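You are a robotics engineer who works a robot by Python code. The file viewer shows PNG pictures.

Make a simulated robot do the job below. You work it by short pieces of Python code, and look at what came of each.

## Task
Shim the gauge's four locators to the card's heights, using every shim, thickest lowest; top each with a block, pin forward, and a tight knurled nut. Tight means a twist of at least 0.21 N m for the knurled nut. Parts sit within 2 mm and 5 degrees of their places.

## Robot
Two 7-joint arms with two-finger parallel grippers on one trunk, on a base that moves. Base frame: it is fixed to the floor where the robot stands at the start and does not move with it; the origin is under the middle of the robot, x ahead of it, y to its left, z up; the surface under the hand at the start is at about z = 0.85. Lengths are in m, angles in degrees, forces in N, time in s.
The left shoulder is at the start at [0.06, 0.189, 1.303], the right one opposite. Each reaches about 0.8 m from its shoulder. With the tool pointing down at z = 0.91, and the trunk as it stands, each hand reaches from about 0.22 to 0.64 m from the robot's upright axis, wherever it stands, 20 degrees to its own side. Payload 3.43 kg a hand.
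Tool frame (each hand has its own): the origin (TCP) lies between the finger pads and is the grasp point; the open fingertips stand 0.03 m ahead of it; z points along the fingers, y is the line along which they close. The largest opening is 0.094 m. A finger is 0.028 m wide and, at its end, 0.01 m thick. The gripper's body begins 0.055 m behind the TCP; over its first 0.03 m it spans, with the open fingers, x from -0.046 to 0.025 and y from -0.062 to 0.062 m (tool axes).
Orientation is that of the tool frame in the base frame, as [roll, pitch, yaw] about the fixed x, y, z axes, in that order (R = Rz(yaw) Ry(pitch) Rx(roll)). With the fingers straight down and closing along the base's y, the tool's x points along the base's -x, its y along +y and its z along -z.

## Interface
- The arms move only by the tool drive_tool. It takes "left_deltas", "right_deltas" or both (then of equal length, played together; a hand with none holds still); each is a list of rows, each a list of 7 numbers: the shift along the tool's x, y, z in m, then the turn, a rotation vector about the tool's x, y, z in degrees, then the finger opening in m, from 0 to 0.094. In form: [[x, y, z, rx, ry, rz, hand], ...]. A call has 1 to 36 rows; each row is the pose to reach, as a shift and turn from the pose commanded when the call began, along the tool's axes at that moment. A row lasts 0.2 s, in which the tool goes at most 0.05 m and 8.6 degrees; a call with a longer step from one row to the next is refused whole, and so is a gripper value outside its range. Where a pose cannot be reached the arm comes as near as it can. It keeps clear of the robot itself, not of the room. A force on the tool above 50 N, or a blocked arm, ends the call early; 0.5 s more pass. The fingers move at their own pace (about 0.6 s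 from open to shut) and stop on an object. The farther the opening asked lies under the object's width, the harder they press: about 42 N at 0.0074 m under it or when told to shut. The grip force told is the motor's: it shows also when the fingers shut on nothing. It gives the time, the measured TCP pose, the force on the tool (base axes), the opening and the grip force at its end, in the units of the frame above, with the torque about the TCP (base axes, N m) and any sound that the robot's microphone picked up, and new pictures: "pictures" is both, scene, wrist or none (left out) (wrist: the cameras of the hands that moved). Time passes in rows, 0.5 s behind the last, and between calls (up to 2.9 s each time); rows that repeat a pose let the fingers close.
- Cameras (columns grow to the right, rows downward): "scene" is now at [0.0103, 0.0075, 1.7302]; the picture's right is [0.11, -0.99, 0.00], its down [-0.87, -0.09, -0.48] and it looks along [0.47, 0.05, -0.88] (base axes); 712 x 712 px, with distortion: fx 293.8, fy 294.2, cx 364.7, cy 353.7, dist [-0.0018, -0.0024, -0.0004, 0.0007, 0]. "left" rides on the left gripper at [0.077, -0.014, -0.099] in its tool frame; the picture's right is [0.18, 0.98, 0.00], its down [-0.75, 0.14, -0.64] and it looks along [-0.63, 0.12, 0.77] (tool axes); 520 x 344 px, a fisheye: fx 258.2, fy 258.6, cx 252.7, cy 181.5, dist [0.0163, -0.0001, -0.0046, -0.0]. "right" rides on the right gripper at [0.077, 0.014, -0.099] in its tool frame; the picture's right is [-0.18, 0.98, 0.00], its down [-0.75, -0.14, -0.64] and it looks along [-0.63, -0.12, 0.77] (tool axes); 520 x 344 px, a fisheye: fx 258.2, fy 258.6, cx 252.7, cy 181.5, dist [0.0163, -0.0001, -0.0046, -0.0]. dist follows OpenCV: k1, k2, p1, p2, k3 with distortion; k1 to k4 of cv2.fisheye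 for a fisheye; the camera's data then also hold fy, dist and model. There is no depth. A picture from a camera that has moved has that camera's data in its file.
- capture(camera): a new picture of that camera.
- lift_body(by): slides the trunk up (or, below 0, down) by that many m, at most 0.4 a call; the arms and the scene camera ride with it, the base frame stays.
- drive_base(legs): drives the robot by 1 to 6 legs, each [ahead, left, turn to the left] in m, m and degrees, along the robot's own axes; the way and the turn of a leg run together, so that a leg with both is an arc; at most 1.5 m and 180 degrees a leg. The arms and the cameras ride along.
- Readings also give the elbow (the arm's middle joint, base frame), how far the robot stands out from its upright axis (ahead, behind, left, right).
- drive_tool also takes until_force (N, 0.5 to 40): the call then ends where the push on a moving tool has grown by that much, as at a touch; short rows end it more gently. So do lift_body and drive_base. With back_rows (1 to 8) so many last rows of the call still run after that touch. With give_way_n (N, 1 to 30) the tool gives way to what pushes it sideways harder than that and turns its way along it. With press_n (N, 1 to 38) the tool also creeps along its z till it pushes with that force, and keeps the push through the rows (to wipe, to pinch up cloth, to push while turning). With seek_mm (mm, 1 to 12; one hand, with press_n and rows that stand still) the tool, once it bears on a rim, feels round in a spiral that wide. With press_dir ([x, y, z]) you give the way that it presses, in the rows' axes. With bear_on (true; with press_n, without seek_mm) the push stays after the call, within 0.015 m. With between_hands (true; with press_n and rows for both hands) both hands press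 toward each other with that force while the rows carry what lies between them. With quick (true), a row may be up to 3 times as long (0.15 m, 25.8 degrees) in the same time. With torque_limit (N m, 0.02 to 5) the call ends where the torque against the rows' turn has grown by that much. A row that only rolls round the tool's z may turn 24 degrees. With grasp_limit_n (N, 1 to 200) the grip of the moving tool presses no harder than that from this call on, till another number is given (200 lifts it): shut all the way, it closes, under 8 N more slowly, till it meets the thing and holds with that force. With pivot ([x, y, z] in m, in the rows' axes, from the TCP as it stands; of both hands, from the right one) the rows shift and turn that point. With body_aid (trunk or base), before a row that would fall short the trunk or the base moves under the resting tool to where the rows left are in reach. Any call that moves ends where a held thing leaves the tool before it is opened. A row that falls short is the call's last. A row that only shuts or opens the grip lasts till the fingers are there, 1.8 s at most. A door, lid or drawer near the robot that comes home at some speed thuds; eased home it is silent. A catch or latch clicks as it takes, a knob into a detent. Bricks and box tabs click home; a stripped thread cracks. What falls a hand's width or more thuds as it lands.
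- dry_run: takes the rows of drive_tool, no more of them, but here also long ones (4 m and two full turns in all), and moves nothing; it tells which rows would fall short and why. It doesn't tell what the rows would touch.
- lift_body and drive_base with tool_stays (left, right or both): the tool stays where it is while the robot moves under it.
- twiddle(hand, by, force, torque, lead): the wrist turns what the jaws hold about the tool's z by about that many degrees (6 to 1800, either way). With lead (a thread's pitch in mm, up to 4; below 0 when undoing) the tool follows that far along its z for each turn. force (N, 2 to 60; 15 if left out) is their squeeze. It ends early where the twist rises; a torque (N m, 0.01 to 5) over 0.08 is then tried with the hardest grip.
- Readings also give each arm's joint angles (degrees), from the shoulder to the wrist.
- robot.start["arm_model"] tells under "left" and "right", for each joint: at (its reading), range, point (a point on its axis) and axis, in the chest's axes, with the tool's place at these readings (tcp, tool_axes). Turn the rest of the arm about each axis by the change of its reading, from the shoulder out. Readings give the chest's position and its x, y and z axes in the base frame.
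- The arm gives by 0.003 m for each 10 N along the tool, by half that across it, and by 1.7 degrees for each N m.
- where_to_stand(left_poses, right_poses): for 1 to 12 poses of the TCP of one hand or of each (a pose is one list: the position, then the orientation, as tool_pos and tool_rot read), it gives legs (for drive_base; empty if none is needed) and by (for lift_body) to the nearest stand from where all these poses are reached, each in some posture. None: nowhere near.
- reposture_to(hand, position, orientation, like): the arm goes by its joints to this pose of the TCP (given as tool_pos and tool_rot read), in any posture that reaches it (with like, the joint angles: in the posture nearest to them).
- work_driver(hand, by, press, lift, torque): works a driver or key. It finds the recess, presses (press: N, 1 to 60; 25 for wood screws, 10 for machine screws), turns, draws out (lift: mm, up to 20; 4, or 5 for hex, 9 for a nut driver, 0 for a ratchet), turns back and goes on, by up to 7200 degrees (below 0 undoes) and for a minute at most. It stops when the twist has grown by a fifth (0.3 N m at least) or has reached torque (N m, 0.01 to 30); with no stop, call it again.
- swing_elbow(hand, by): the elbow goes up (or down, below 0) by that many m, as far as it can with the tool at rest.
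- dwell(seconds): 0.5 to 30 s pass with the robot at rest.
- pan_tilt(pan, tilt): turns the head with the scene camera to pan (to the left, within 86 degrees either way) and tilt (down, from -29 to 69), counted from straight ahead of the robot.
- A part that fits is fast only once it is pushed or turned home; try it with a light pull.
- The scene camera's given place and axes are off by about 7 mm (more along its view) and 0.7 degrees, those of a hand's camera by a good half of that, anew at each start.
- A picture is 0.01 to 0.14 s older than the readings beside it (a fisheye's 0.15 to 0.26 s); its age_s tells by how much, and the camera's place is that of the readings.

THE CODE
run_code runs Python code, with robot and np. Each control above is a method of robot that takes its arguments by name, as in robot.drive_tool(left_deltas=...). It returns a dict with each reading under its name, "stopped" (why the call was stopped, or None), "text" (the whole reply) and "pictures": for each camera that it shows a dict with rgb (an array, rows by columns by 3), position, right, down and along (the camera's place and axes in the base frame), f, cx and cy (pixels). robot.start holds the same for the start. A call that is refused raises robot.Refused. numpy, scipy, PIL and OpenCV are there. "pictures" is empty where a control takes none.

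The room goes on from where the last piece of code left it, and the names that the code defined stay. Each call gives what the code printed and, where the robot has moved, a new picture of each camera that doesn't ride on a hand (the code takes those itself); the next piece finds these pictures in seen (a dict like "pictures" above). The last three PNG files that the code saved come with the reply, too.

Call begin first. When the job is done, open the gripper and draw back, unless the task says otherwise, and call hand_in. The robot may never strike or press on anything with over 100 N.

Request:
begin()

```text
The code runs in /workdir/runs/start0.
time_s: 0.0
left_tool_pos: [0.3733, 0.1793, 1.1604]
left_tool_rot: [180.0, 0.0, 180.0]
left_ft_force: [0.1, 0.0, -0.8]
left_torque: [0.01, 0.01, 0.0]
left_gripper_width: 0.0942
left_grasp_force: 0.0
left_joint angles: [-1.8, 11.7, 18.0, 118.7, 0.0, 31.5, 1.7]
left_elbow: [0.2004, 0.1877, 1.579]
right_tool_pos: [0.3233, -0.1327, 1.2312]
right_tool_rot: [-180.0, -0.2, 180.0]
right_ft_force: [-0.6, -0.3, -1.3]
right_torque: [-0.05, -0.01, -0.01]
right_gripper_width: 0.0941
right_grasp_force: 0.1
right_joint angles: [-11.8, 0.5, 8.3, 128.7, 0.0, 42.6, 11.8]
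right_elbow: [0.1181, -0.1749, 1.6124]
trunk travel left (down, up): [-0.875, 0.115]
robot x, y, heading: [-0.0016, -0.0005, 0.2]
stands out: [0.419, 0.23, 0.256, 0.266]
chest position: [0.0024, 0.0007, 1.3021]
chest axes: [[1.0, 0.0, -0.001], [0.0, 1.0, -0.0001], [0.001, 0.0001, 1.0]]
head pan, tilt: [6.1, 61.4]
at 0 s; pictures: scene
```

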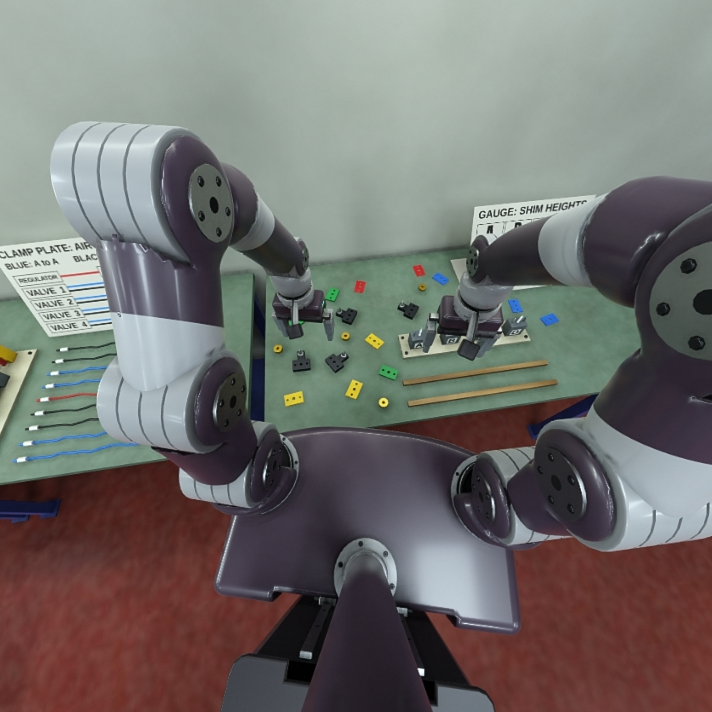

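```python
import numpy as np, cv2
from PIL import Image
print({k:(v if k not in('pictures',) else None) for k,v in robot.start.items()})
r=robot.capture(camera='left'); print(r.keys()); print(r['text'])
pl=r['pictures']['left']; print({k:v for k,v in pl.items() if k!='rgb'})
pr=robot.capture(camera='right')['pictures']['right']
def save(name,rgb,s=1):
    im=Image.fromarray(rgb)
    if s!=1: im=im.resize((int(im.width*s),int(im.height*s)),Image.LANCZOS)
    im.save(name)
save('l.png',pl['rgb'],2); save('r.png',pr['rgb'],2)
sc=robot.start['pictures']['scene']
save('s.png',sc['rgb'][180:450,240:620],3.5)
```

```text
{'stopped': None, 'text': 'time_s: 0.0\nleft_tool_pos: [0.3733, 0.1793, 1.1604]\nleft_tool_rot: [180.0, 0.0, 180.0]\nleft_ft_force: [0.1, 0.0, -0.8]\nleft_torque: [0.01, 0.01, 0.0]\nleft_gripper_width: 0.0942\nleft_grasp_force: 0.0\nleft_joint angles: [-1.8, 11.7, 18.0, 118.7, 0.0, 31.5, 1.7]\nleft_elbow: [0.2004, 0.1877, 1.579]\nright_tool_pos: [0.3233, -0.1327, 1.2312]\nright_tool_rot: [-180.0, -0.2, 180.0]\nright_ft_force: [-0.6, -0.3, -1.3]\nright_torque: [-0.05, -0.01, -0.01]\nright_gripper_width: 0.0941\nright_grasp_force: 0.1\nright_joint angles: [-11.8, 0.5, 8.3, 128.7, 0.0, 42.6, 11.8]\nright_elbow: [0.1181, -0.1749, 1.6124]\ntrunk travel left (down, up): [-0.875, 0.115]\nrobot x, y, heading: [-0.0016, -0.0005, 0.2]\nstands out: [0.419, 0.23, 0.256, 0.266]\nchest position: [0.0024, 0.0007, 1.3021]\nchest axes: [[1.0, 0.0, -0.001], [0.0, 1.0, -0.0001], [0.001, 0.0001, 1.0]]\nhead pan, tilt: [6.1, 61.4]', 'time_s': 0.0, 'left_tool_pos': [0.3733, 0.1793, 1.1604], 'left_tool_rot': [180.0, 0.0, 180.0], 'left_ft_force': [0.1, 0.0, -0.8], 'left_torque': [0.01, 0.01, 0.0], 'left_gripper_width': 0.0942, 'left_grasp_force': 0.0, 'left_joint angles': [-1.8, 11.7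, 18.0, 118.7, 0.0, 31.5, 1.7], 'left_elbow': [0.2004, 0.1877, 1.579], 'right_tool_pos': [0.3233, -0.1327, 1.2312], 'right_tool_rot': [-180.0, -0.2, 180.0], 'right_ft_force': [-0.6, -0.3, -1.3], 'right_torque': [-0.05, -0.01, -0.01], 'right_gripper_width': 0.0941, 'right_grasp_force': 0.1, 'right_joint angles': [-11.8, 0.5, 8.3, 128.7, 0.0, 42.6, 11.8], 'right_elbow': [0.1181, -0.1749, 1.6124], 'trunk travel left (down, up)': [-0.875, 0.115], 'robot x, y, heading': [-0.0016, -0.0005, 0.2], 'stands out': [0.419, 0.23, 0.256, 0.266], 'chest position': [0.0024, 0.0007, 1.3021], 'chest axes': [[1.0, 0.0, -0.001], [0.0, 1.0, -0.0001], [0.001, 0.0001, 1.0]], 'head pan, tilt': [6.1, 61.4], 'pictures': None, 'arm_model': {'left': {'at': [-1.77, 11.7, 18.05, 118.73, 0.05, 31.47, 1.72], 'range': [[-129.0, 129.0], [-18.0, 155.0], [-26.0, 95.0], [2.0, 147.0], [-164.0, 164.0], [-115.0, 55.0], [-172.0, 172.0]], 'point': [[0.0588, 0.1887, -0.0995], [0.0587, 0.1887, 0.0005], [0.0908, 0.1877, 0.156], [0.1995, 0.1843, 0.2767], [0.2743, 0.182, 0.2211], [0.3706, 0.1791, 0.0644], [0.3707, 0.179, -0.0056]], 'axis': [[-0.001, -0.0001, 1.0], [0.0308, 0.9995, 0.0001], [0.0308, 0.9995, 0.0001], [0.0308, 0.9995, 0.0001], [-0.5234, 0.016, 0.852], [0.0302, 0.9995, -0.0003], [-0.0018, 0.0003, 1.0]], 'slides': [False, False, False, False, False, False, False], 'tcp': [0.3709, 0.179, -0.1406], 'tool_axes': [[-1.0, 0.0002, -0.0018], [0.0002, 1.0, -0.0003], [0.0018, -0.0003, -1.0]]}, 'right': {'at': [-11.83, 0.46, 8.27, 128.71, 0.0, 42.57, 11.82], 'range': [[-129.0, 129.0], [-18.0, 155.0], [-26.0, 95.0], [2.0, 147.0], [-164.0, 164.0], [-115.0, 55.0], [-172.0, 172.0]], 'point': [[0.0588, -0.1889, -0.0996], [0.0587, -0.189, 0.0004], [0.0598, -0.1887, 0.1592], [0.1168, -0.1768, 0.3109], [0.1991, -0.1595, 0.2707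], [0.321, -0.134, 0.1354], [0.3211, -0.134, 0.0654]], 'axis': [[0.001, 0.0001, -1.0], [-0.2049, 0.9788, -0.0001], [-0.2049, 0.9788, -0.0001], [-0.2049, 0.9788, -0.0001], [0.6627, 0.1387, -0.7359], [-0.205, 0.9788, -0.0001], [0.0009, 0.0001, -1.0]], 'slides': [False, False, False, False, False, False, False], 'tcp': [0.3212, -0.134, -0.0696], 'tool_axes': [[-1.0, -0.0002, -0.0009], [-0.0002, 1.0, 0.0001], [0.0009, 0.0001, -1.0]]}}}
dict_keys(['stopped', 'text', 'taken', 'pictures'])
taken
{'position': array([0.2961, 0.1658, 1.2587]), 'right': array([-1.825e-01,  9.832e-01, -5.000e-04]), 'down': array([0.7531, 0.1402, 0.6428]), 'along': array([ 0.632 ,  0.117 , -0.7661]), 'f': 258.2, 'cx': 252.7, 'cy': 181.5, 'fy': 258.6, 'dist': array([ 0.0163, -0.0001, -0.0046, -0.    ]), 'model': 'fisheye', 'age_s': 0.176}
at 0 s; pictures: l.png, r.png, s.png
```

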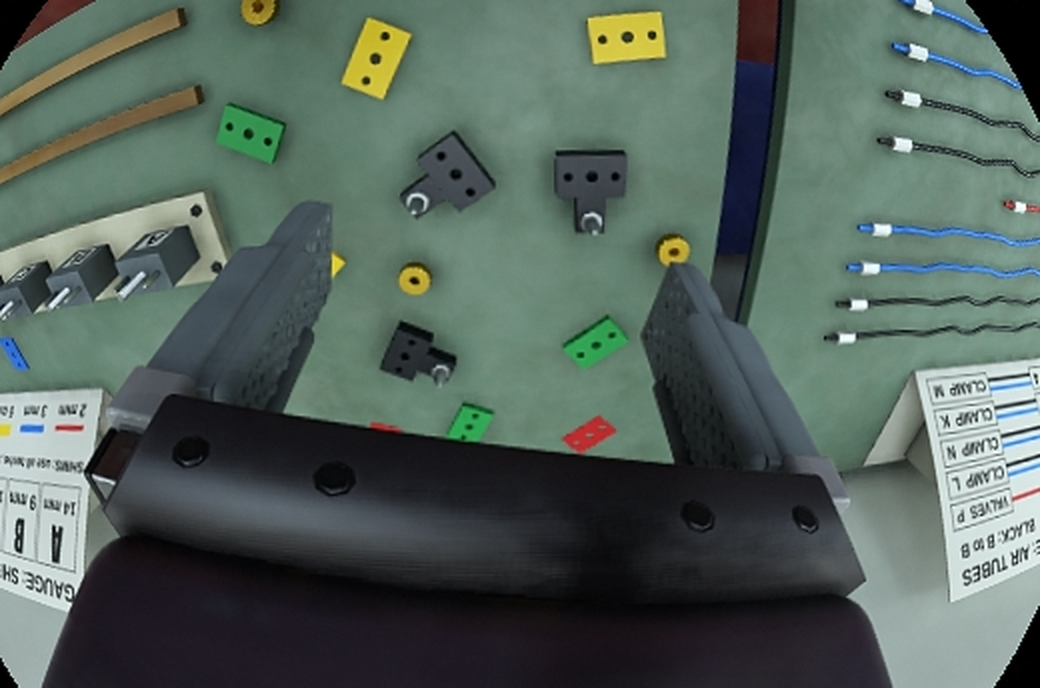

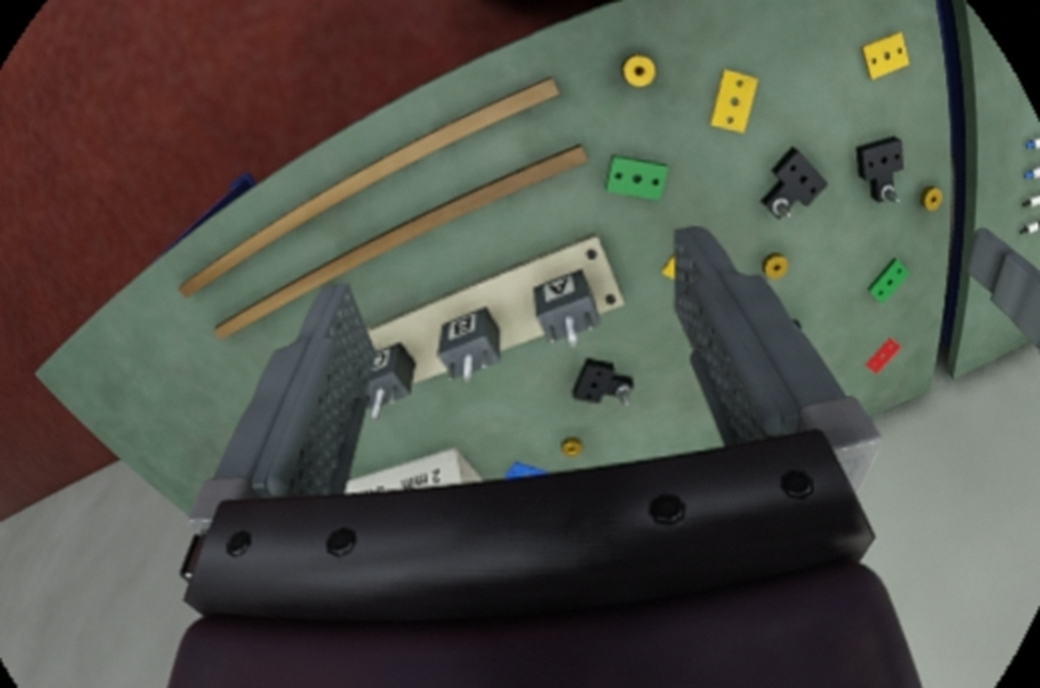

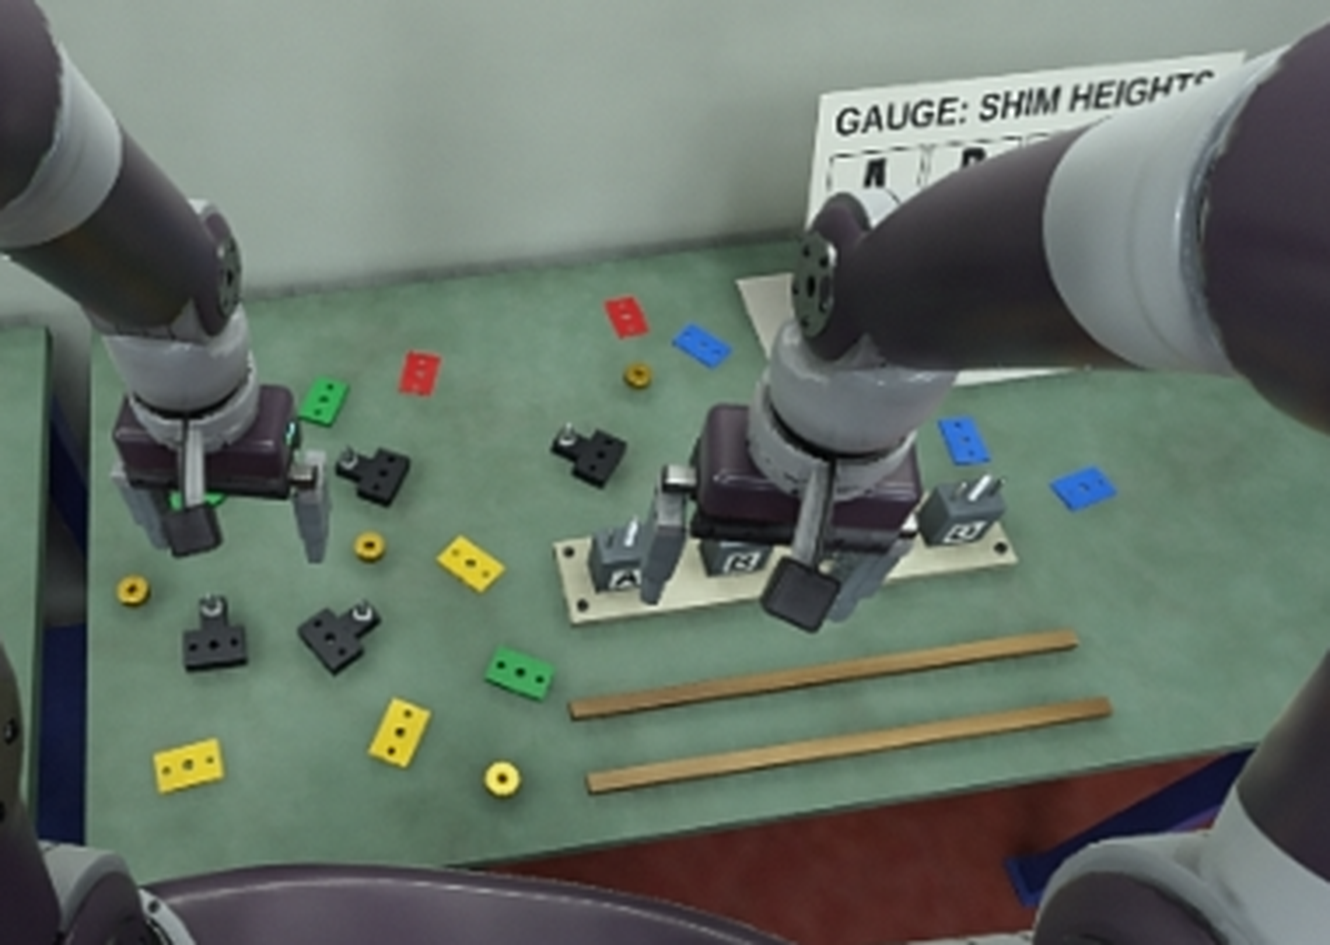

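```python
import time
from scipy.spatial.transform import Rotation as Rot
from PIL import ImageDraw
S={'last':robot.start}
def upd(r):
    if 'left_tool_pos' in r: S['last']=r
    return r
def Rof(rpy): return Rot.from_euler('xyz',rpy,degrees=True).as_matrix()
def rpyof(R): return Rot.from_matrix(R).as_euler('xyz',degrees=True)
def pose(h):
    r=S['last']; return np.array(r[h+'_tool_pos']),Rof(r[h+'_tool_rot'])
def Rz(a): return Rot.from_euler('z',a,degrees=True).as_matrix()
def Ry(a): return Rot.from_euler('y',a,degrees=True).as_matrix()
def Rx(a): return Rot.from_euler('x',a,degrees=True).as_matrix()
RD=Rof([180,0,180])
def down(yaw=0,pitch=0): return Rz(yaw)@Ry(pitch)@RD
G={'left':0.094,'right':0.094}
def rows_to(h,wps,step=0.04,astep=8.0,start=None):
    p0,R0=pose(h) if start is None else start
    rows=[];pc,Rc=p0,R0
    for (p,R,g) in wps:
        p=np.array(p,float)
        rv=Rot.from_matrix(Rc.T@R).as_rotvec()
        n=max(1,int(np.ceil(max(np.linalg.norm(p-pc)/step,np.degrees(np.linalg.norm(rv))/astep))))
        for i in range(1,n+1):
            t=i/n; pi=pc+(p-pc)*t; Ri=Rc@Rot.from_rotvec(rv*t).as_matrix()
            rows.append(list(R0.T@(pi-p0))+list(np.degrees(Rot.from_matrix(R0.T@Ri).as_rotvec()))+[g])
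        pc,Rc=p,R
    return [[float(x) for x in r] for r in rows]
def st(h,r=None):
    r=r or S['last']
    print(h,'t=%.1f'%r['time_s'],r[h+'_tool_pos'],r[h+'_tool_rot'],'F',r[h+'_ft_force'],'T',r[h+'_torque'],'w',r[h+'_gripper_width'],'gf',r[h+'_grasp_force'],'stop',r['stopped'])
def goto(h,p=None,R=None,g=None,step=0.04,astep=8.0,hold=0,quiet=False,**kw):
    p0,R0=pose(h)
    if p is None:p=p0
    if R is None:R=R0
    if g is None:g=G[h]
    G[h]=g
    while True:
        rows=rows_to(h,[(p,R,g)],step,astep)
        rows+= [rows[-1]]*hold
        r=upd(robot.drive_tool(**{h+'_deltas':rows[:36]},**kw))
        if len(rows)<=36 or r['stopped']: break
    if not quiet or r['stopped']: st(h,r)
    return r
def unproj(c,uv):
    uv=np.array(uv,float).reshape(-1,1,2)
    K=np.array([[c['f'],0,c['cx']],[0,c.get('fy',c['f']),c['cy']],[0,0,1]])
    if c.get('model')=='fisheye': n=cv2.fisheye.undistortPoints(uv,K,np.array(c['dist'],float))
    else: n=cv2.undistortPoints(uv,K,np.array(c['dist'],float))
    n=n.reshape(-1,2)
    d=n[:,:1]*c['right']+n[:,1:]*c['down']+c['along']
    return d/np.linalg.norm(d,axis=1,keepdims=True)
def onplane(c,uv,z):
    d=unproj(c,uv); p=np.array(c['position'])
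    return p+d*((z-p[2])/d[:,2:3])
def proj(c,P):
    P=np.array(P,float).reshape(-1,3)-c['position']
    X=np.stack([P@c['right'],P@c['down'],P@c['along']],1)
    k=np.array(c['dist'],float)
    if c.get('model')=='fisheye':
        r=np.hypot(X[:,0],X[:,1])+1e-12; th=np.arctan2(r,X[:,2])
        td=th*(1+k[0]*th**2+k[1]*th**4+k[2]*th**6+k[3]*th**8)
        x=X[:,0]/r*td;y=X[:,1]/r*td
    else:
        a=X[:,0]/X[:,2];b=X[:,1]/X[:,2];r2=a*a+b*b
        f=1+k[0]*r2+k[1]*r2**2+k[4]*r2**3
        x=a*f+2*k[2]*a*b+k[3]*(r2+2*a*a); y=b*f+k[2]*(r2+2*b*b)+2*k[3]*a*b
    return np.stack([x*c['f']+c['cx'],y*c.get('fy',c['f'])+c['cy']],1)
def cap(n):
    c=robot.capture(camera=n)['pictures'][n]
    if n!='scene': c['tool']=pose(n)
    return c
def ortho(c,x0,x1,y0,y1,z,res=0.0005):
    # picture up = +x, picture right = -y
    xs=np.arange(x1,x0,-res); ys=np.arange(y1,y0,-res)
    X,Y=np.meshgrid(xs,ys,indexing='ij')
    uv=proj(c,np.stack([X.ravel(),Y.ravel(),np.full(X.size,z)],1)).astype(np.float32).reshape(*X.shape,2)
    return cv2.remap(c['rgb'],uv[...,0],uv[...,1],cv2.INTER_CUBIC)
goto('right',[0.25,-0.45,1.2],down(0))
goto('left',[0.25,0.42,1.2],down(0))
r=upd(robot.pan_tilt(pan=0,tilt=55))
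sc=r['pictures']['scene']; print({k:v for k,v in sc.items() if k!='rgb'})
save('s.png',sc['rgb'][200:500,200:620],3.2)
```

```text
right t=3.0 [0.2501, -0.4508, 1.201] [-180.0, -0.2, 180.0] F [-0.3, 0.0, 0.4] T [-0.04, 0.05, -0.05] w 0.0941 gf 0.0 stop None
left t=5.0 [0.2473, 0.4218, 1.2023] [-179.9, 0.0, 180.0] F [-0.8, 0.0, 0.1] T [0.0, 0.0, 0.02] w 0.0942 gf 0.1 stop None
{'position': array([ 1.7600e-02, -2.0000e-04,  1.7384e+00]), 'right': array([-1.1e-03, -1.0e+00, -1.0e-04]), 'down': array([-0.8195,  0.0009, -0.573 ]), 'along': array([ 5.730e-01, -6.000e-04, -8.195e-01]), 'f': 293.8, 'cx': 364.7, 'cy': 353.7, 'fy': 294.2, 'dist': array([-0.0018, -0.0024, -0.0004,  0.0007,  0.    ]), 'model': 'radial', 'age_s': 0.021}
at 6 s; pictures: scene, s.png
```

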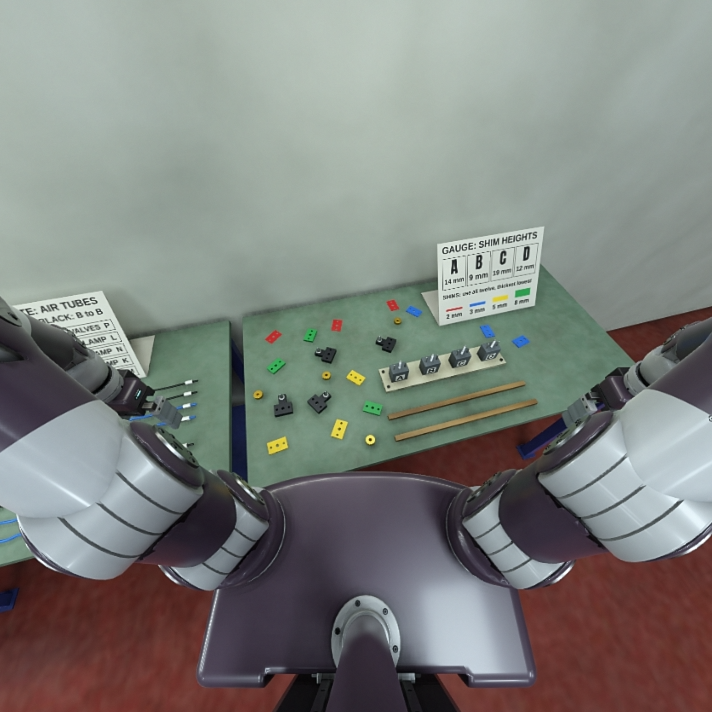

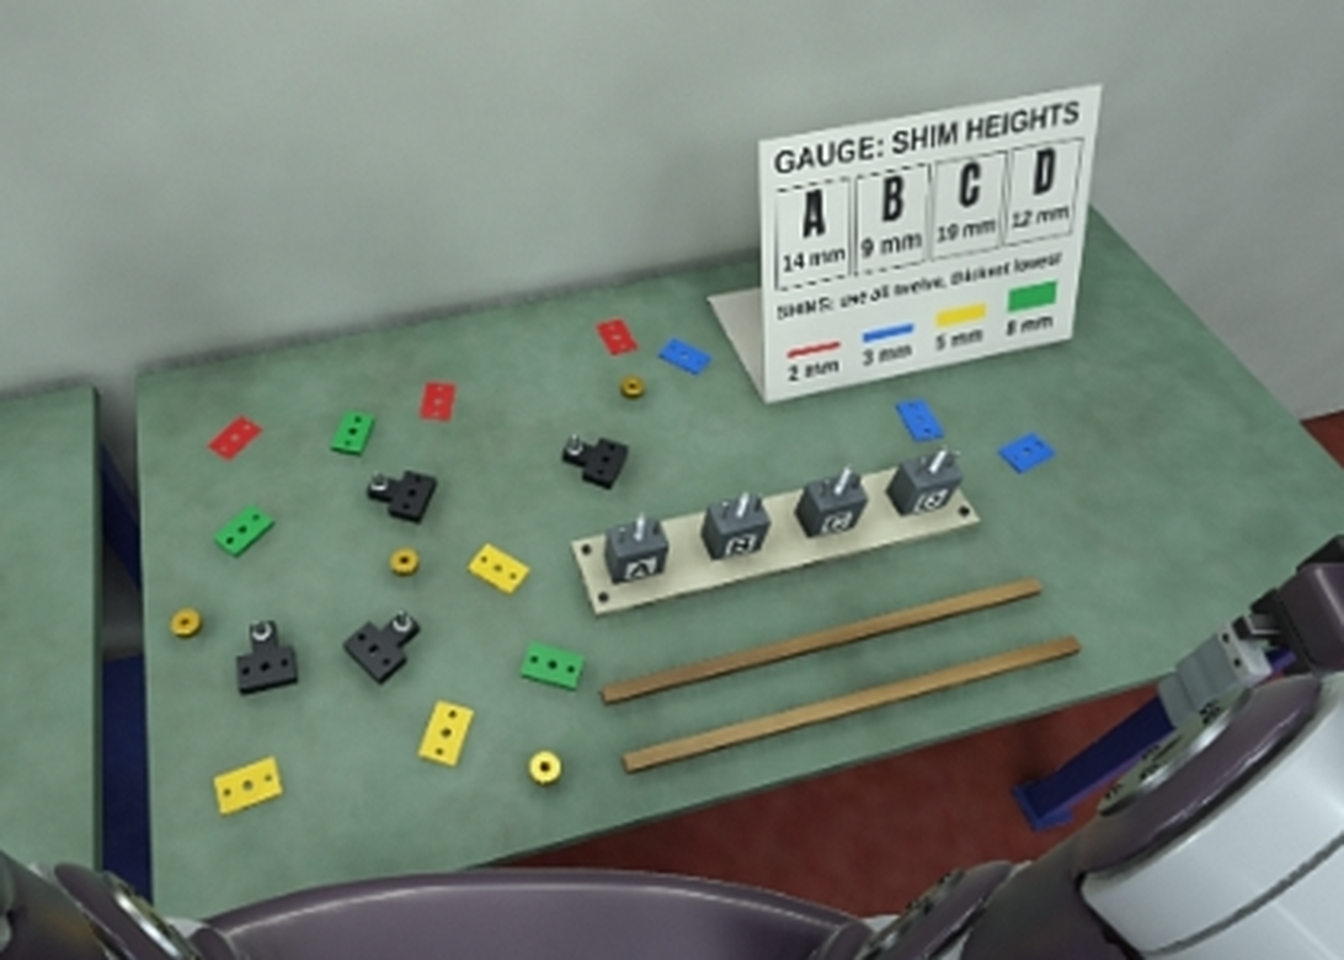

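```python
def grid(img,x1,y1,res,stepm=0.05):
    im=Image.fromarray(img); d=ImageDraw.Draw(im)
    H,W=img.shape[:2]
    for x in np.arange(np.floor(x1/stepm)*stepm,x1-H*res,-stepm):
        v=(x1-x)/res; d.line([(0,v),(12,v)],fill=(255,255,255)); d.text((14,v-5),'%.3f'%x,fill=(255,255,255))
    for y in np.arange(np.floor(y1/stepm)*stepm,y1-W*res,-stepm):
        u=(y1-y)/res; d.line([(u,0),(u,12)],fill=(255,255,255)); d.text((u-12,14),'%.3f'%y,fill=(255,255,255))
    return np.array(im)
save('o.png',grid(ortho(sc,0.25,0.95,-0.7,0.45,0.85,0.0008),0.95,0.45,0.0008))
sc0=sc
goto('right',[0.45,-0.3,1.08],down(0,-50))
c=cap('right'); save('r.png',c['rgb'][::-1,::-1],2.5)
```

```text
right t=8.6 [0.4507, -0.2998, 1.0823] [179.9, 50.3, 180.0] F [0.6, -0.4, -0.3] T [-0.04, -0.01, 0.02] w 0.0941 gf 0.0 stop None
at 9 s; pictures: scene, o.png, r.png
```

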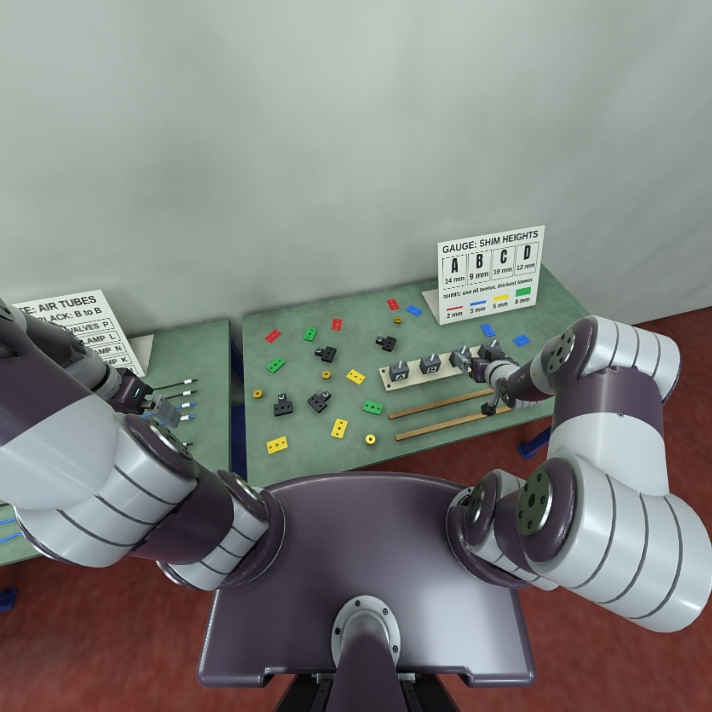

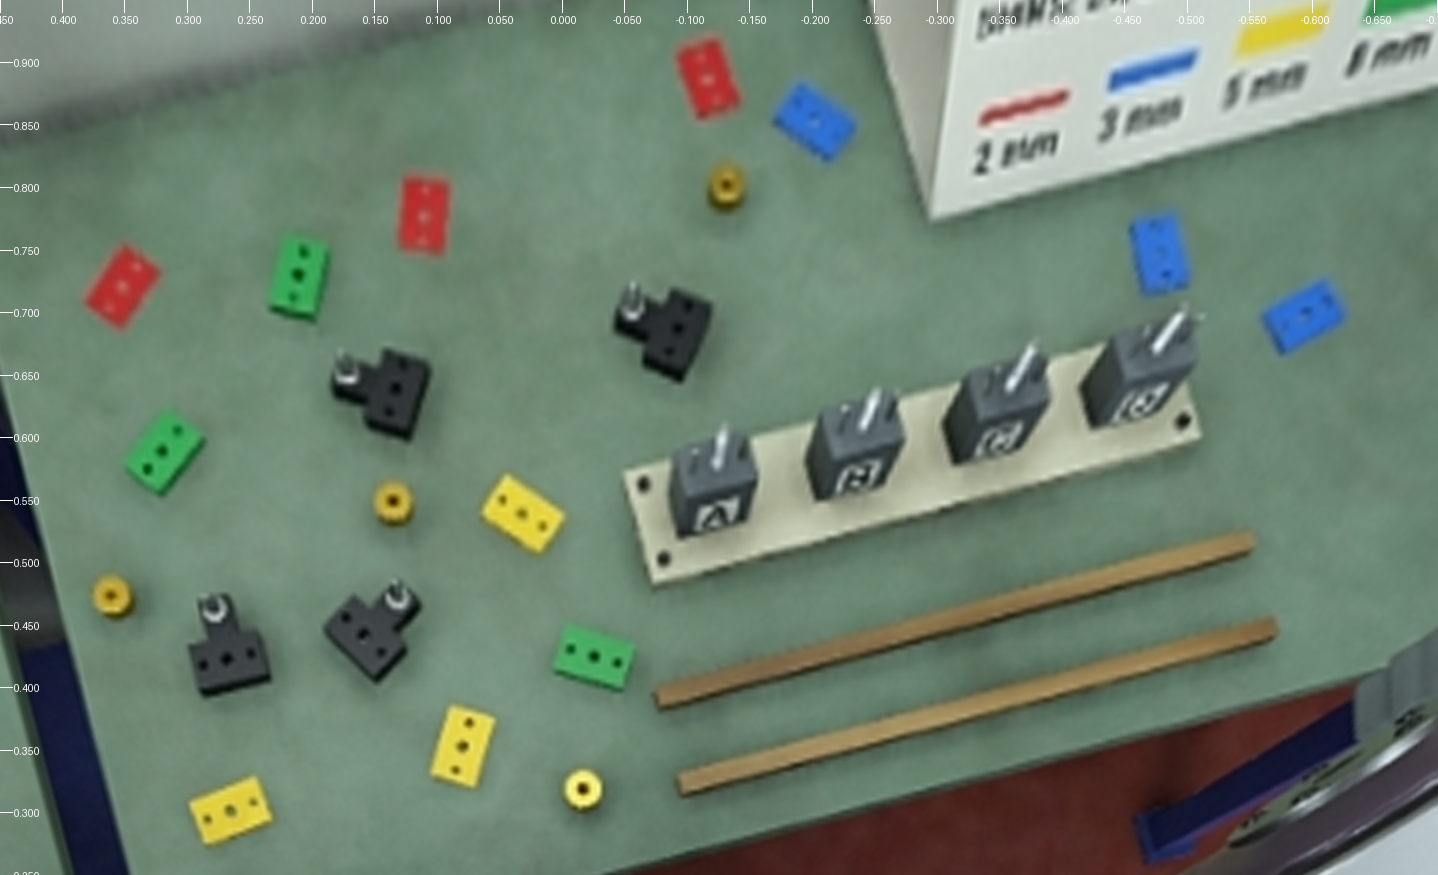

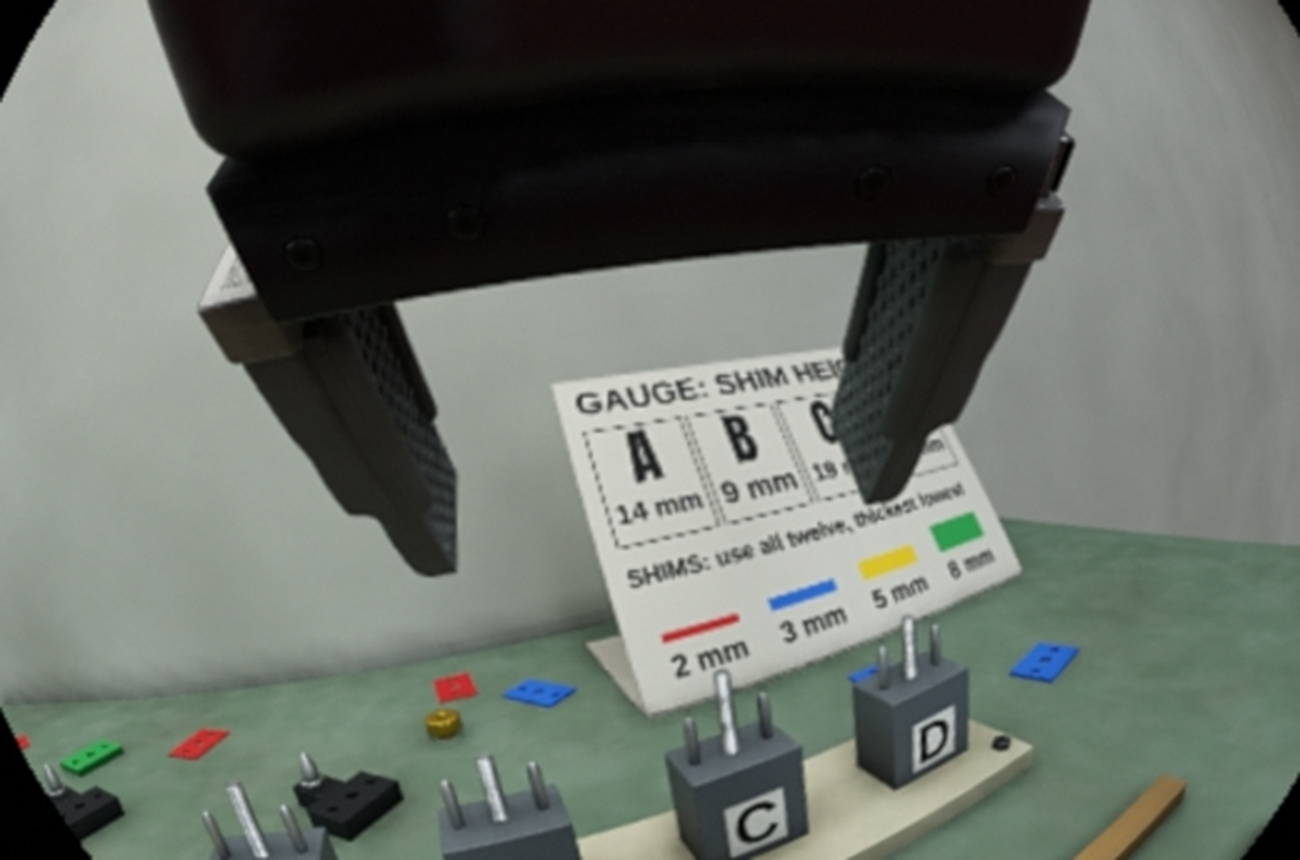

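```python
goto('right',[0.55,-0.36,1.08],down(-5,-55))
c=cap('right'); save('r.png',c['rgb'][::-1,::-1],2.5)
pts=[(0.885,-0.115),(0.855,-0.2),(0.75,-0.48),(0.70,-0.595),(0.63,-0.45),(0.55,-0.12)]
print(robot.where_to_stand(right_poses=[[x,y,0.88,180,0,194] for x,y in pts])['text'])
pts=[(0.72,0.35),(0.78,0.11),(0.3,0.265),(0.32,-0.02),(0.47,0.36),(0.55,-0.12),(0.63,-0.45)]
print(robot.where_to_stand(left_poses=[[x,y,0.88,180,0,194] for x,y in pts])['text'])
print(S['last']['text'])
```

```text
right t=9.7 [0.552, -0.3618, 1.081] [179.6, 55.2, 174.9] F [1.0, -0.5, 1.2] T [0.03, 0.15, 0.07] w 0.0941 gf 0.0 stop None
legs: [[0.225, -0.45, 0.0], [0.0, 0.0, 90.0]]
by: -0.1
legs: None
by: None
time_s: 9.7
left_tool_pos: [0.2503, 0.4221, 1.2041]
left_tool_rot: [179.9, 0.0, 180.0]
left_ft_force: [0.2, 1.1, 0.5]
left_torque: [-0.03, 0.07, 0.0]
left_gripper_width: 0.0942
left_grasp_force: 0.1
left_joint angles: [51.2, 10.0, 4.7, 126.1, 0.1, 39.1, -51.3]
left_elbow: [0.1238, 0.2689, 1.5964]
right_tool_pos: [0.552, -0.3618, 1.081]
right_tool_rot: [179.6, 55.2, 174.9]
right_ft_force: [1.0, -0.5, 1.2]
right_torque: [0.03, 0.15, 0.07]
right_gripper_width: 0.0941
right_grasp_force: 0.0
right_joint angles: [26.1, 12.0, 79.4, 57.6, 140.3, 28.2, -156.2]
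right_elbow: [0.2315, -0.2744, 1.414]
right joints allow a turn about the tool's z of: [340.0, -20.0]
trunk travel left (down, up): [-0.87, 0.12]
robot x, y, heading: [-0.0016, -0.0005, 0.2]
stands out: [0.589, 0.23, 0.484, 0.424]
chest position: [0.0025, -0.0003, 1.2969]
chest axes: [[1.0, 0.0, -0.0015], [0.0, 1.0, 0.0001], [0.0015, -0.0001, 1.0]]
head pan, tilt: [-0.1, 55.0]
at 10 s; pictures: scene, r.png
```

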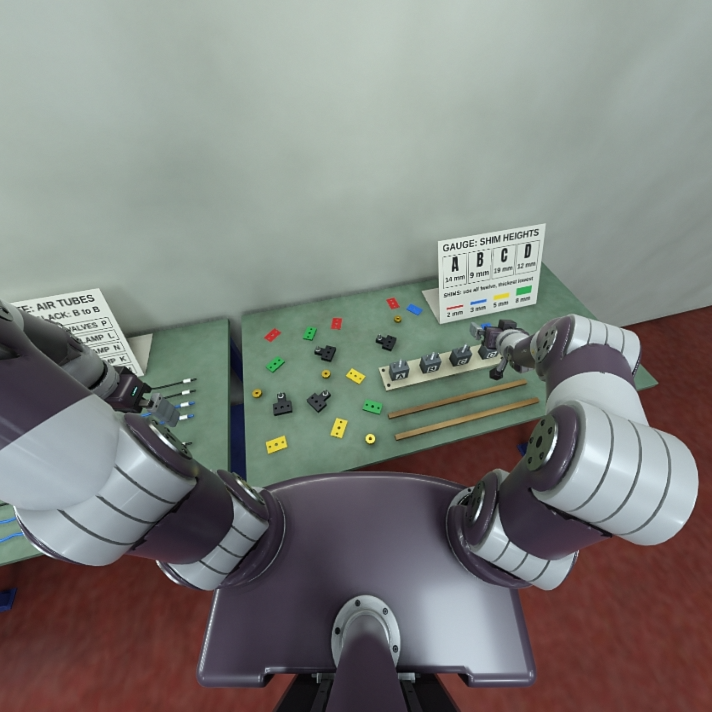

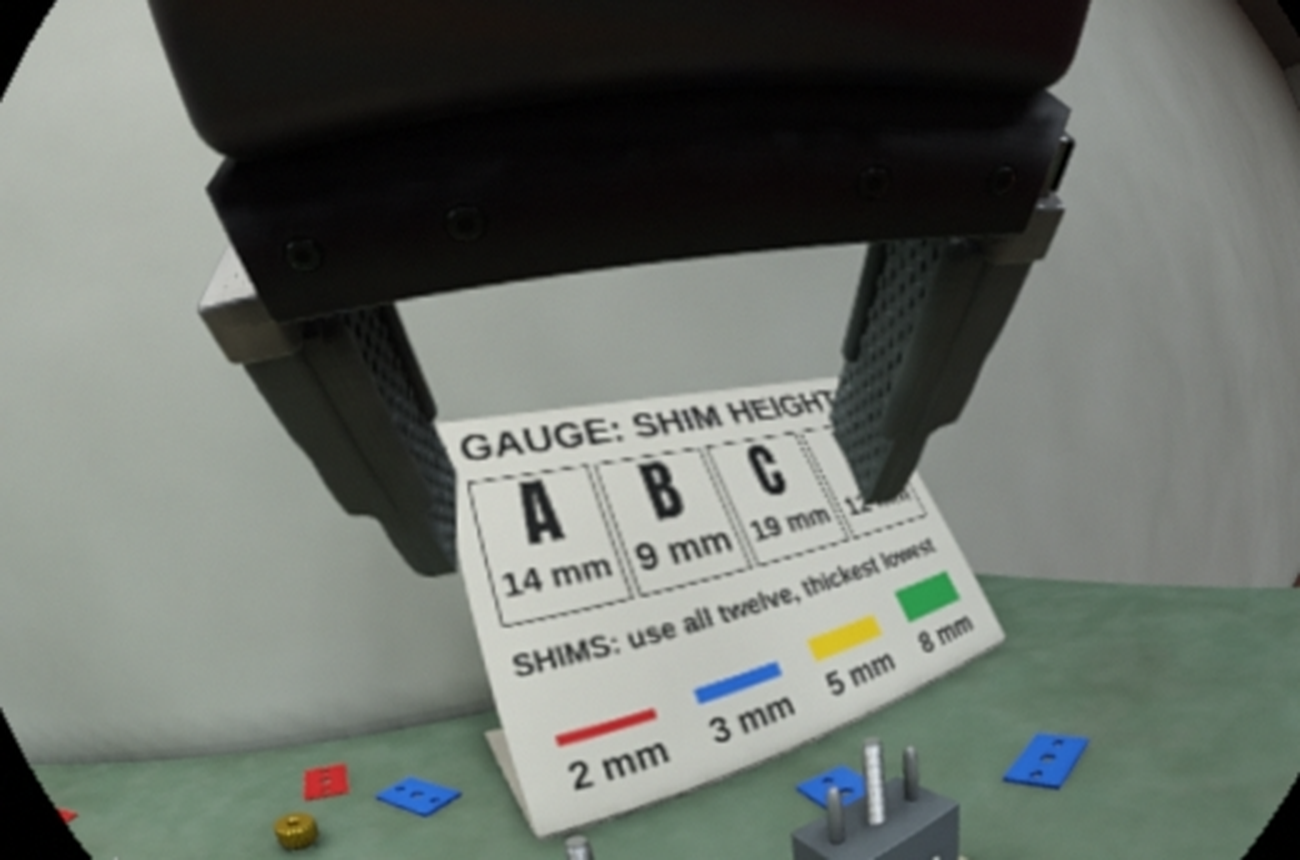

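```python
goto('right',[0.42,-0.36,1.15],down(-5,-45))
r=upd(robot.reposture_to(hand='right',position=[0.25,-0.42,1.2],orientation=[180,0,180],like=[40,10,5,126,0,39,-40]))
print(r['text'])
goto('right',[0.12,-0.5,1.1],down(90,0))
c=cap('right'); save('r.png',c['rgb'][::-1,::-1],2.5); cR=c
print(S['last']['text'])
```

```text
right t=10.9 [0.417, -0.3569, 1.1478] [-179.2, 44.9, 175.4] F [-0.5, 0.2, 0.4] T [-0.02, -0.05, 0.01] w 0.0941 gf 0.0 stop None
time_s: 13.7
left_tool_pos: [0.2479, 0.4214, 1.2036]
left_tool_rot: [180.0, 0.0, 180.0]
left_ft_force: [0.2, 0.1, 0.7]
left_torque: [0.02, -0.01, 0.01]
left_gripper_width: 0.0942
left_grasp_force: 0.0
left_joint angles: [51.1, 7.6, 11.5, 122.9, 0.0, 37.9, -51.2]
left_elbow: [0.126, 0.2723, 1.5985]
right_tool_pos: [0.2516, -0.4194, 1.1996]
right_tool_rot: [-179.7, -0.1, 179.9]
right_ft_force: [-0.2, 1.2, 1.8]
right_torque: [-0.01, -0.05, 0.02]
right_gripper_width: 0.0941
right_grasp_force: 0.1
right_joint angles: [50.5, 3.3, 19.6, 118.4, -0.3, 38.5, -50.2]
right_elbow: [0.1227, -0.2698, 1.5908]
trunk travel left (down, up): [-0.873, 0.117]
robot x, y, heading: [-0.0016, -0.0005, 0.2]
stands out: [0.305, 0.23, 0.484, 0.482]
chest position: [0.0017, 0.0002, 1.3034]
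chest axes: [[1.0, 0.0, -0.0005], [0.0, 1.0, 0.0], [0.0005, 0.0, 1.0]]
head pan, tilt: [-0.1, 55.0]
right t=16.6 [0.1169, -0.5004, 1.0993] [180.0, 0.5, -89.5] F [0.0, -0.1, 0.0] T [-0.02, -0.02, 0.01] w 0.0941 gf 0.1 stop None
time_s: 16.6
left_tool_pos: [0.2479, 0.4211, 1.2016]
left_tool_rot: [180.0, 0.0, 180.0]
left_ft_force: [-0.1, 0.2, 0.0]
left_torque: [-0.05, 0.0, 0.03]
left_gripper_width: 0.0942
left_grasp_force: 0.0
left_joint angles: [51.1, 7.3, 11.3, 122.8, 0.0, 38.6, -51.2]
left_elbow: [0.1262, 0.2701, 1.5983]
right_tool_pos: [0.1169, -0.5004, 1.0993]
right_tool_rot: [180.0, 0.5, -89.5]
right_ft_force: [0.0, -0.1, 0.0]
right_torque: [-0.02, -0.02, 0.01]
right_gripper_width: 0.0941
right_grasp_force: 0.1
right_joint angles: [79.6, 16.5, 28.1, 112.7, 0.2, 23.1, -170.1]
right_elbow: [0.0956, -0.3668, 1.5429]
right joints allow a turn about the tool's z of: [340.0, 0.0]
trunk travel left (down, up): [-0.873, 0.117]
robot x, y, heading: [-0.0016, -0.0005, 0.2]
stands out: [0.302, 0.23, 0.483, 0.605]
chest position: [0.0012, -0.0004, 1.3002]
chest axes: [[1.0, 0.0, 0.0], [0.0, 1.0, 0.0005], [0.0, -0.0005, 1.0]]
head pan, tilt: [-0.1, 55.0]
at 17 s; pictures: scene, r.png
```

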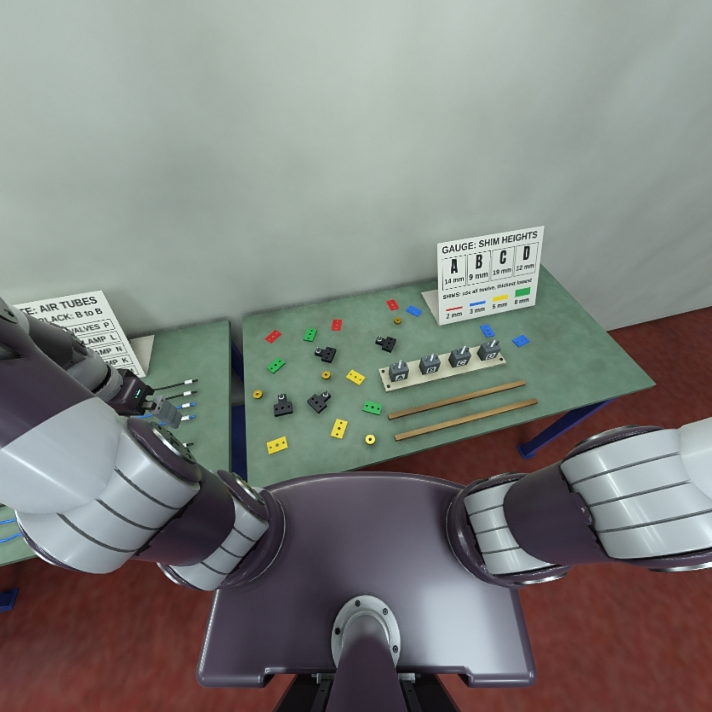

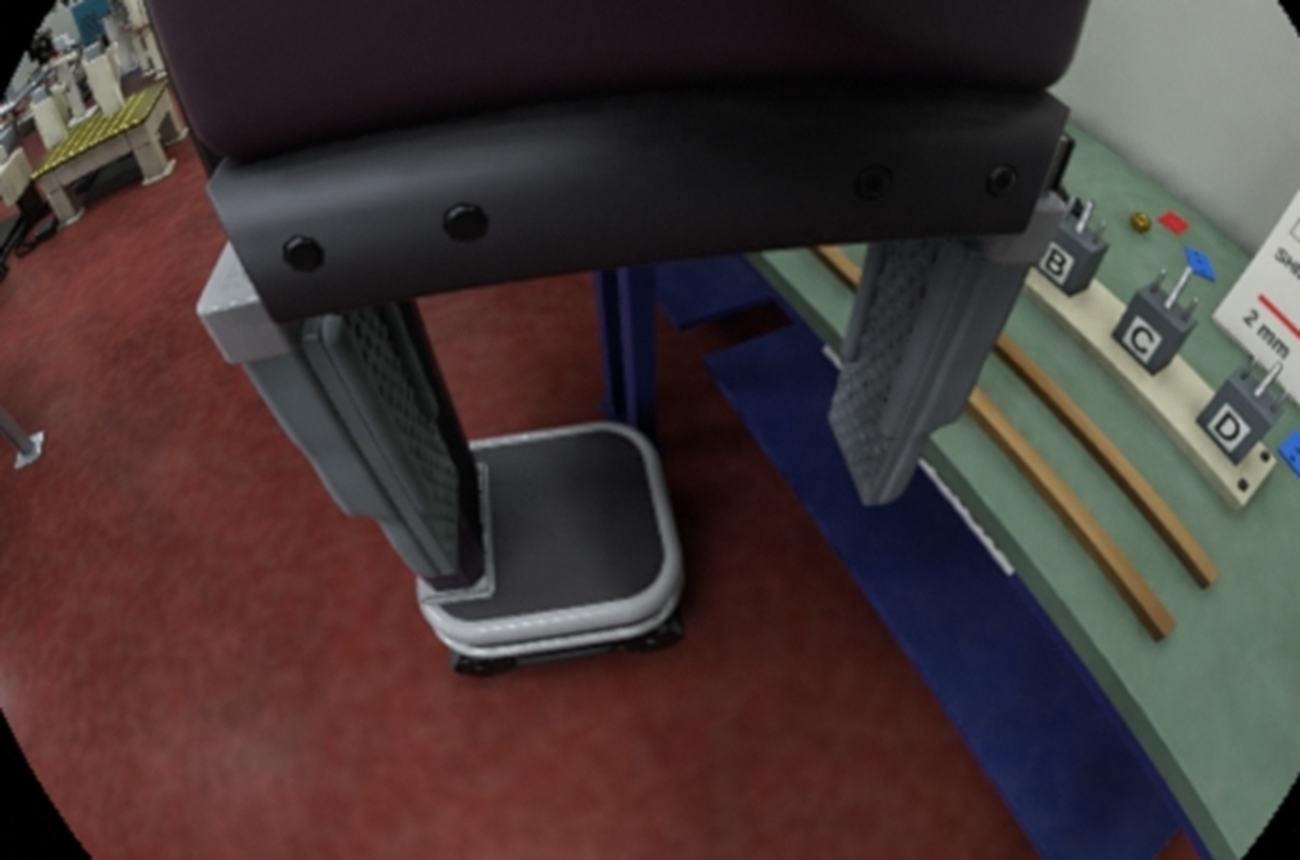

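```python
goto('right',[0.14,-0.47,1.05],down(80,-40),g=0.0)
c=cap('right'); save('r.png',c['rgb'][::-1,::-1],2.5); cR2=c
print(S['last']['text'])
```

```text
right t=19.5 [0.1393, -0.4737, 1.056] [180.0, 34.4, -99.1] F [0.4, -0.8, -0.4] T [0.03, -0.01, 0.05] w 0.0 gf 32.7 stop None
time_s: 19.5
left_tool_pos: [0.2481, 0.4211, 1.2015]
left_tool_rot: [180.0, 0.0, 180.0]
left_ft_force: [-1.0, -0.3, -0.5]
left_torque: [-0.02, 0.0, 0.01]
left_gripper_width: 0.0942
left_grasp_force: 0.0
left_joint angles: [51.2, 6.2, 13.8, 121.5, 0.0, 38.6, -51.2]
left_elbow: [0.1262, 0.2701, 1.5983]
right_tool_pos: [0.1393, -0.4737, 1.056]
right_tool_rot: [180.0, 34.4, -99.1]
right_ft_force: [0.4, -0.8, -0.4]
right_torque: [0.03, -0.01, 0.05]
right_gripper_width: 0.0
right_grasp_force: 32.7
right_joint angles: [81.3, 46.7, 11.7, 99.7, 11.9, 55.5, -172.1]
right_elbow: [0.1042, -0.454, 1.4633]
right hand out of reach, approached as far as the arm can: row 6 (row 6: joint 6, 7 at its end (1 is at the shoulder); short by 0.008 m and 6.0 degrees)
right joints allow a turn about the tool's z of: [340.0, 0.0]
trunk travel left (down, up): [-0.873, 0.117]
robot x, y, heading: [-0.0016, -0.0005, 0.2]
stands out: [0.302, 0.23, 0.483, 0.638]
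chest position: [-0.0006, -0.0001, 1.3012]
chest axes: [[1.0, 0.0, -0.0002], [0.0, 1.0, 0.0007], [0.0002, -0.0007, 1.0]]
head pan, tilt: [-0.1, 55.0]
at 20 s; pictures: scene, r.png
```

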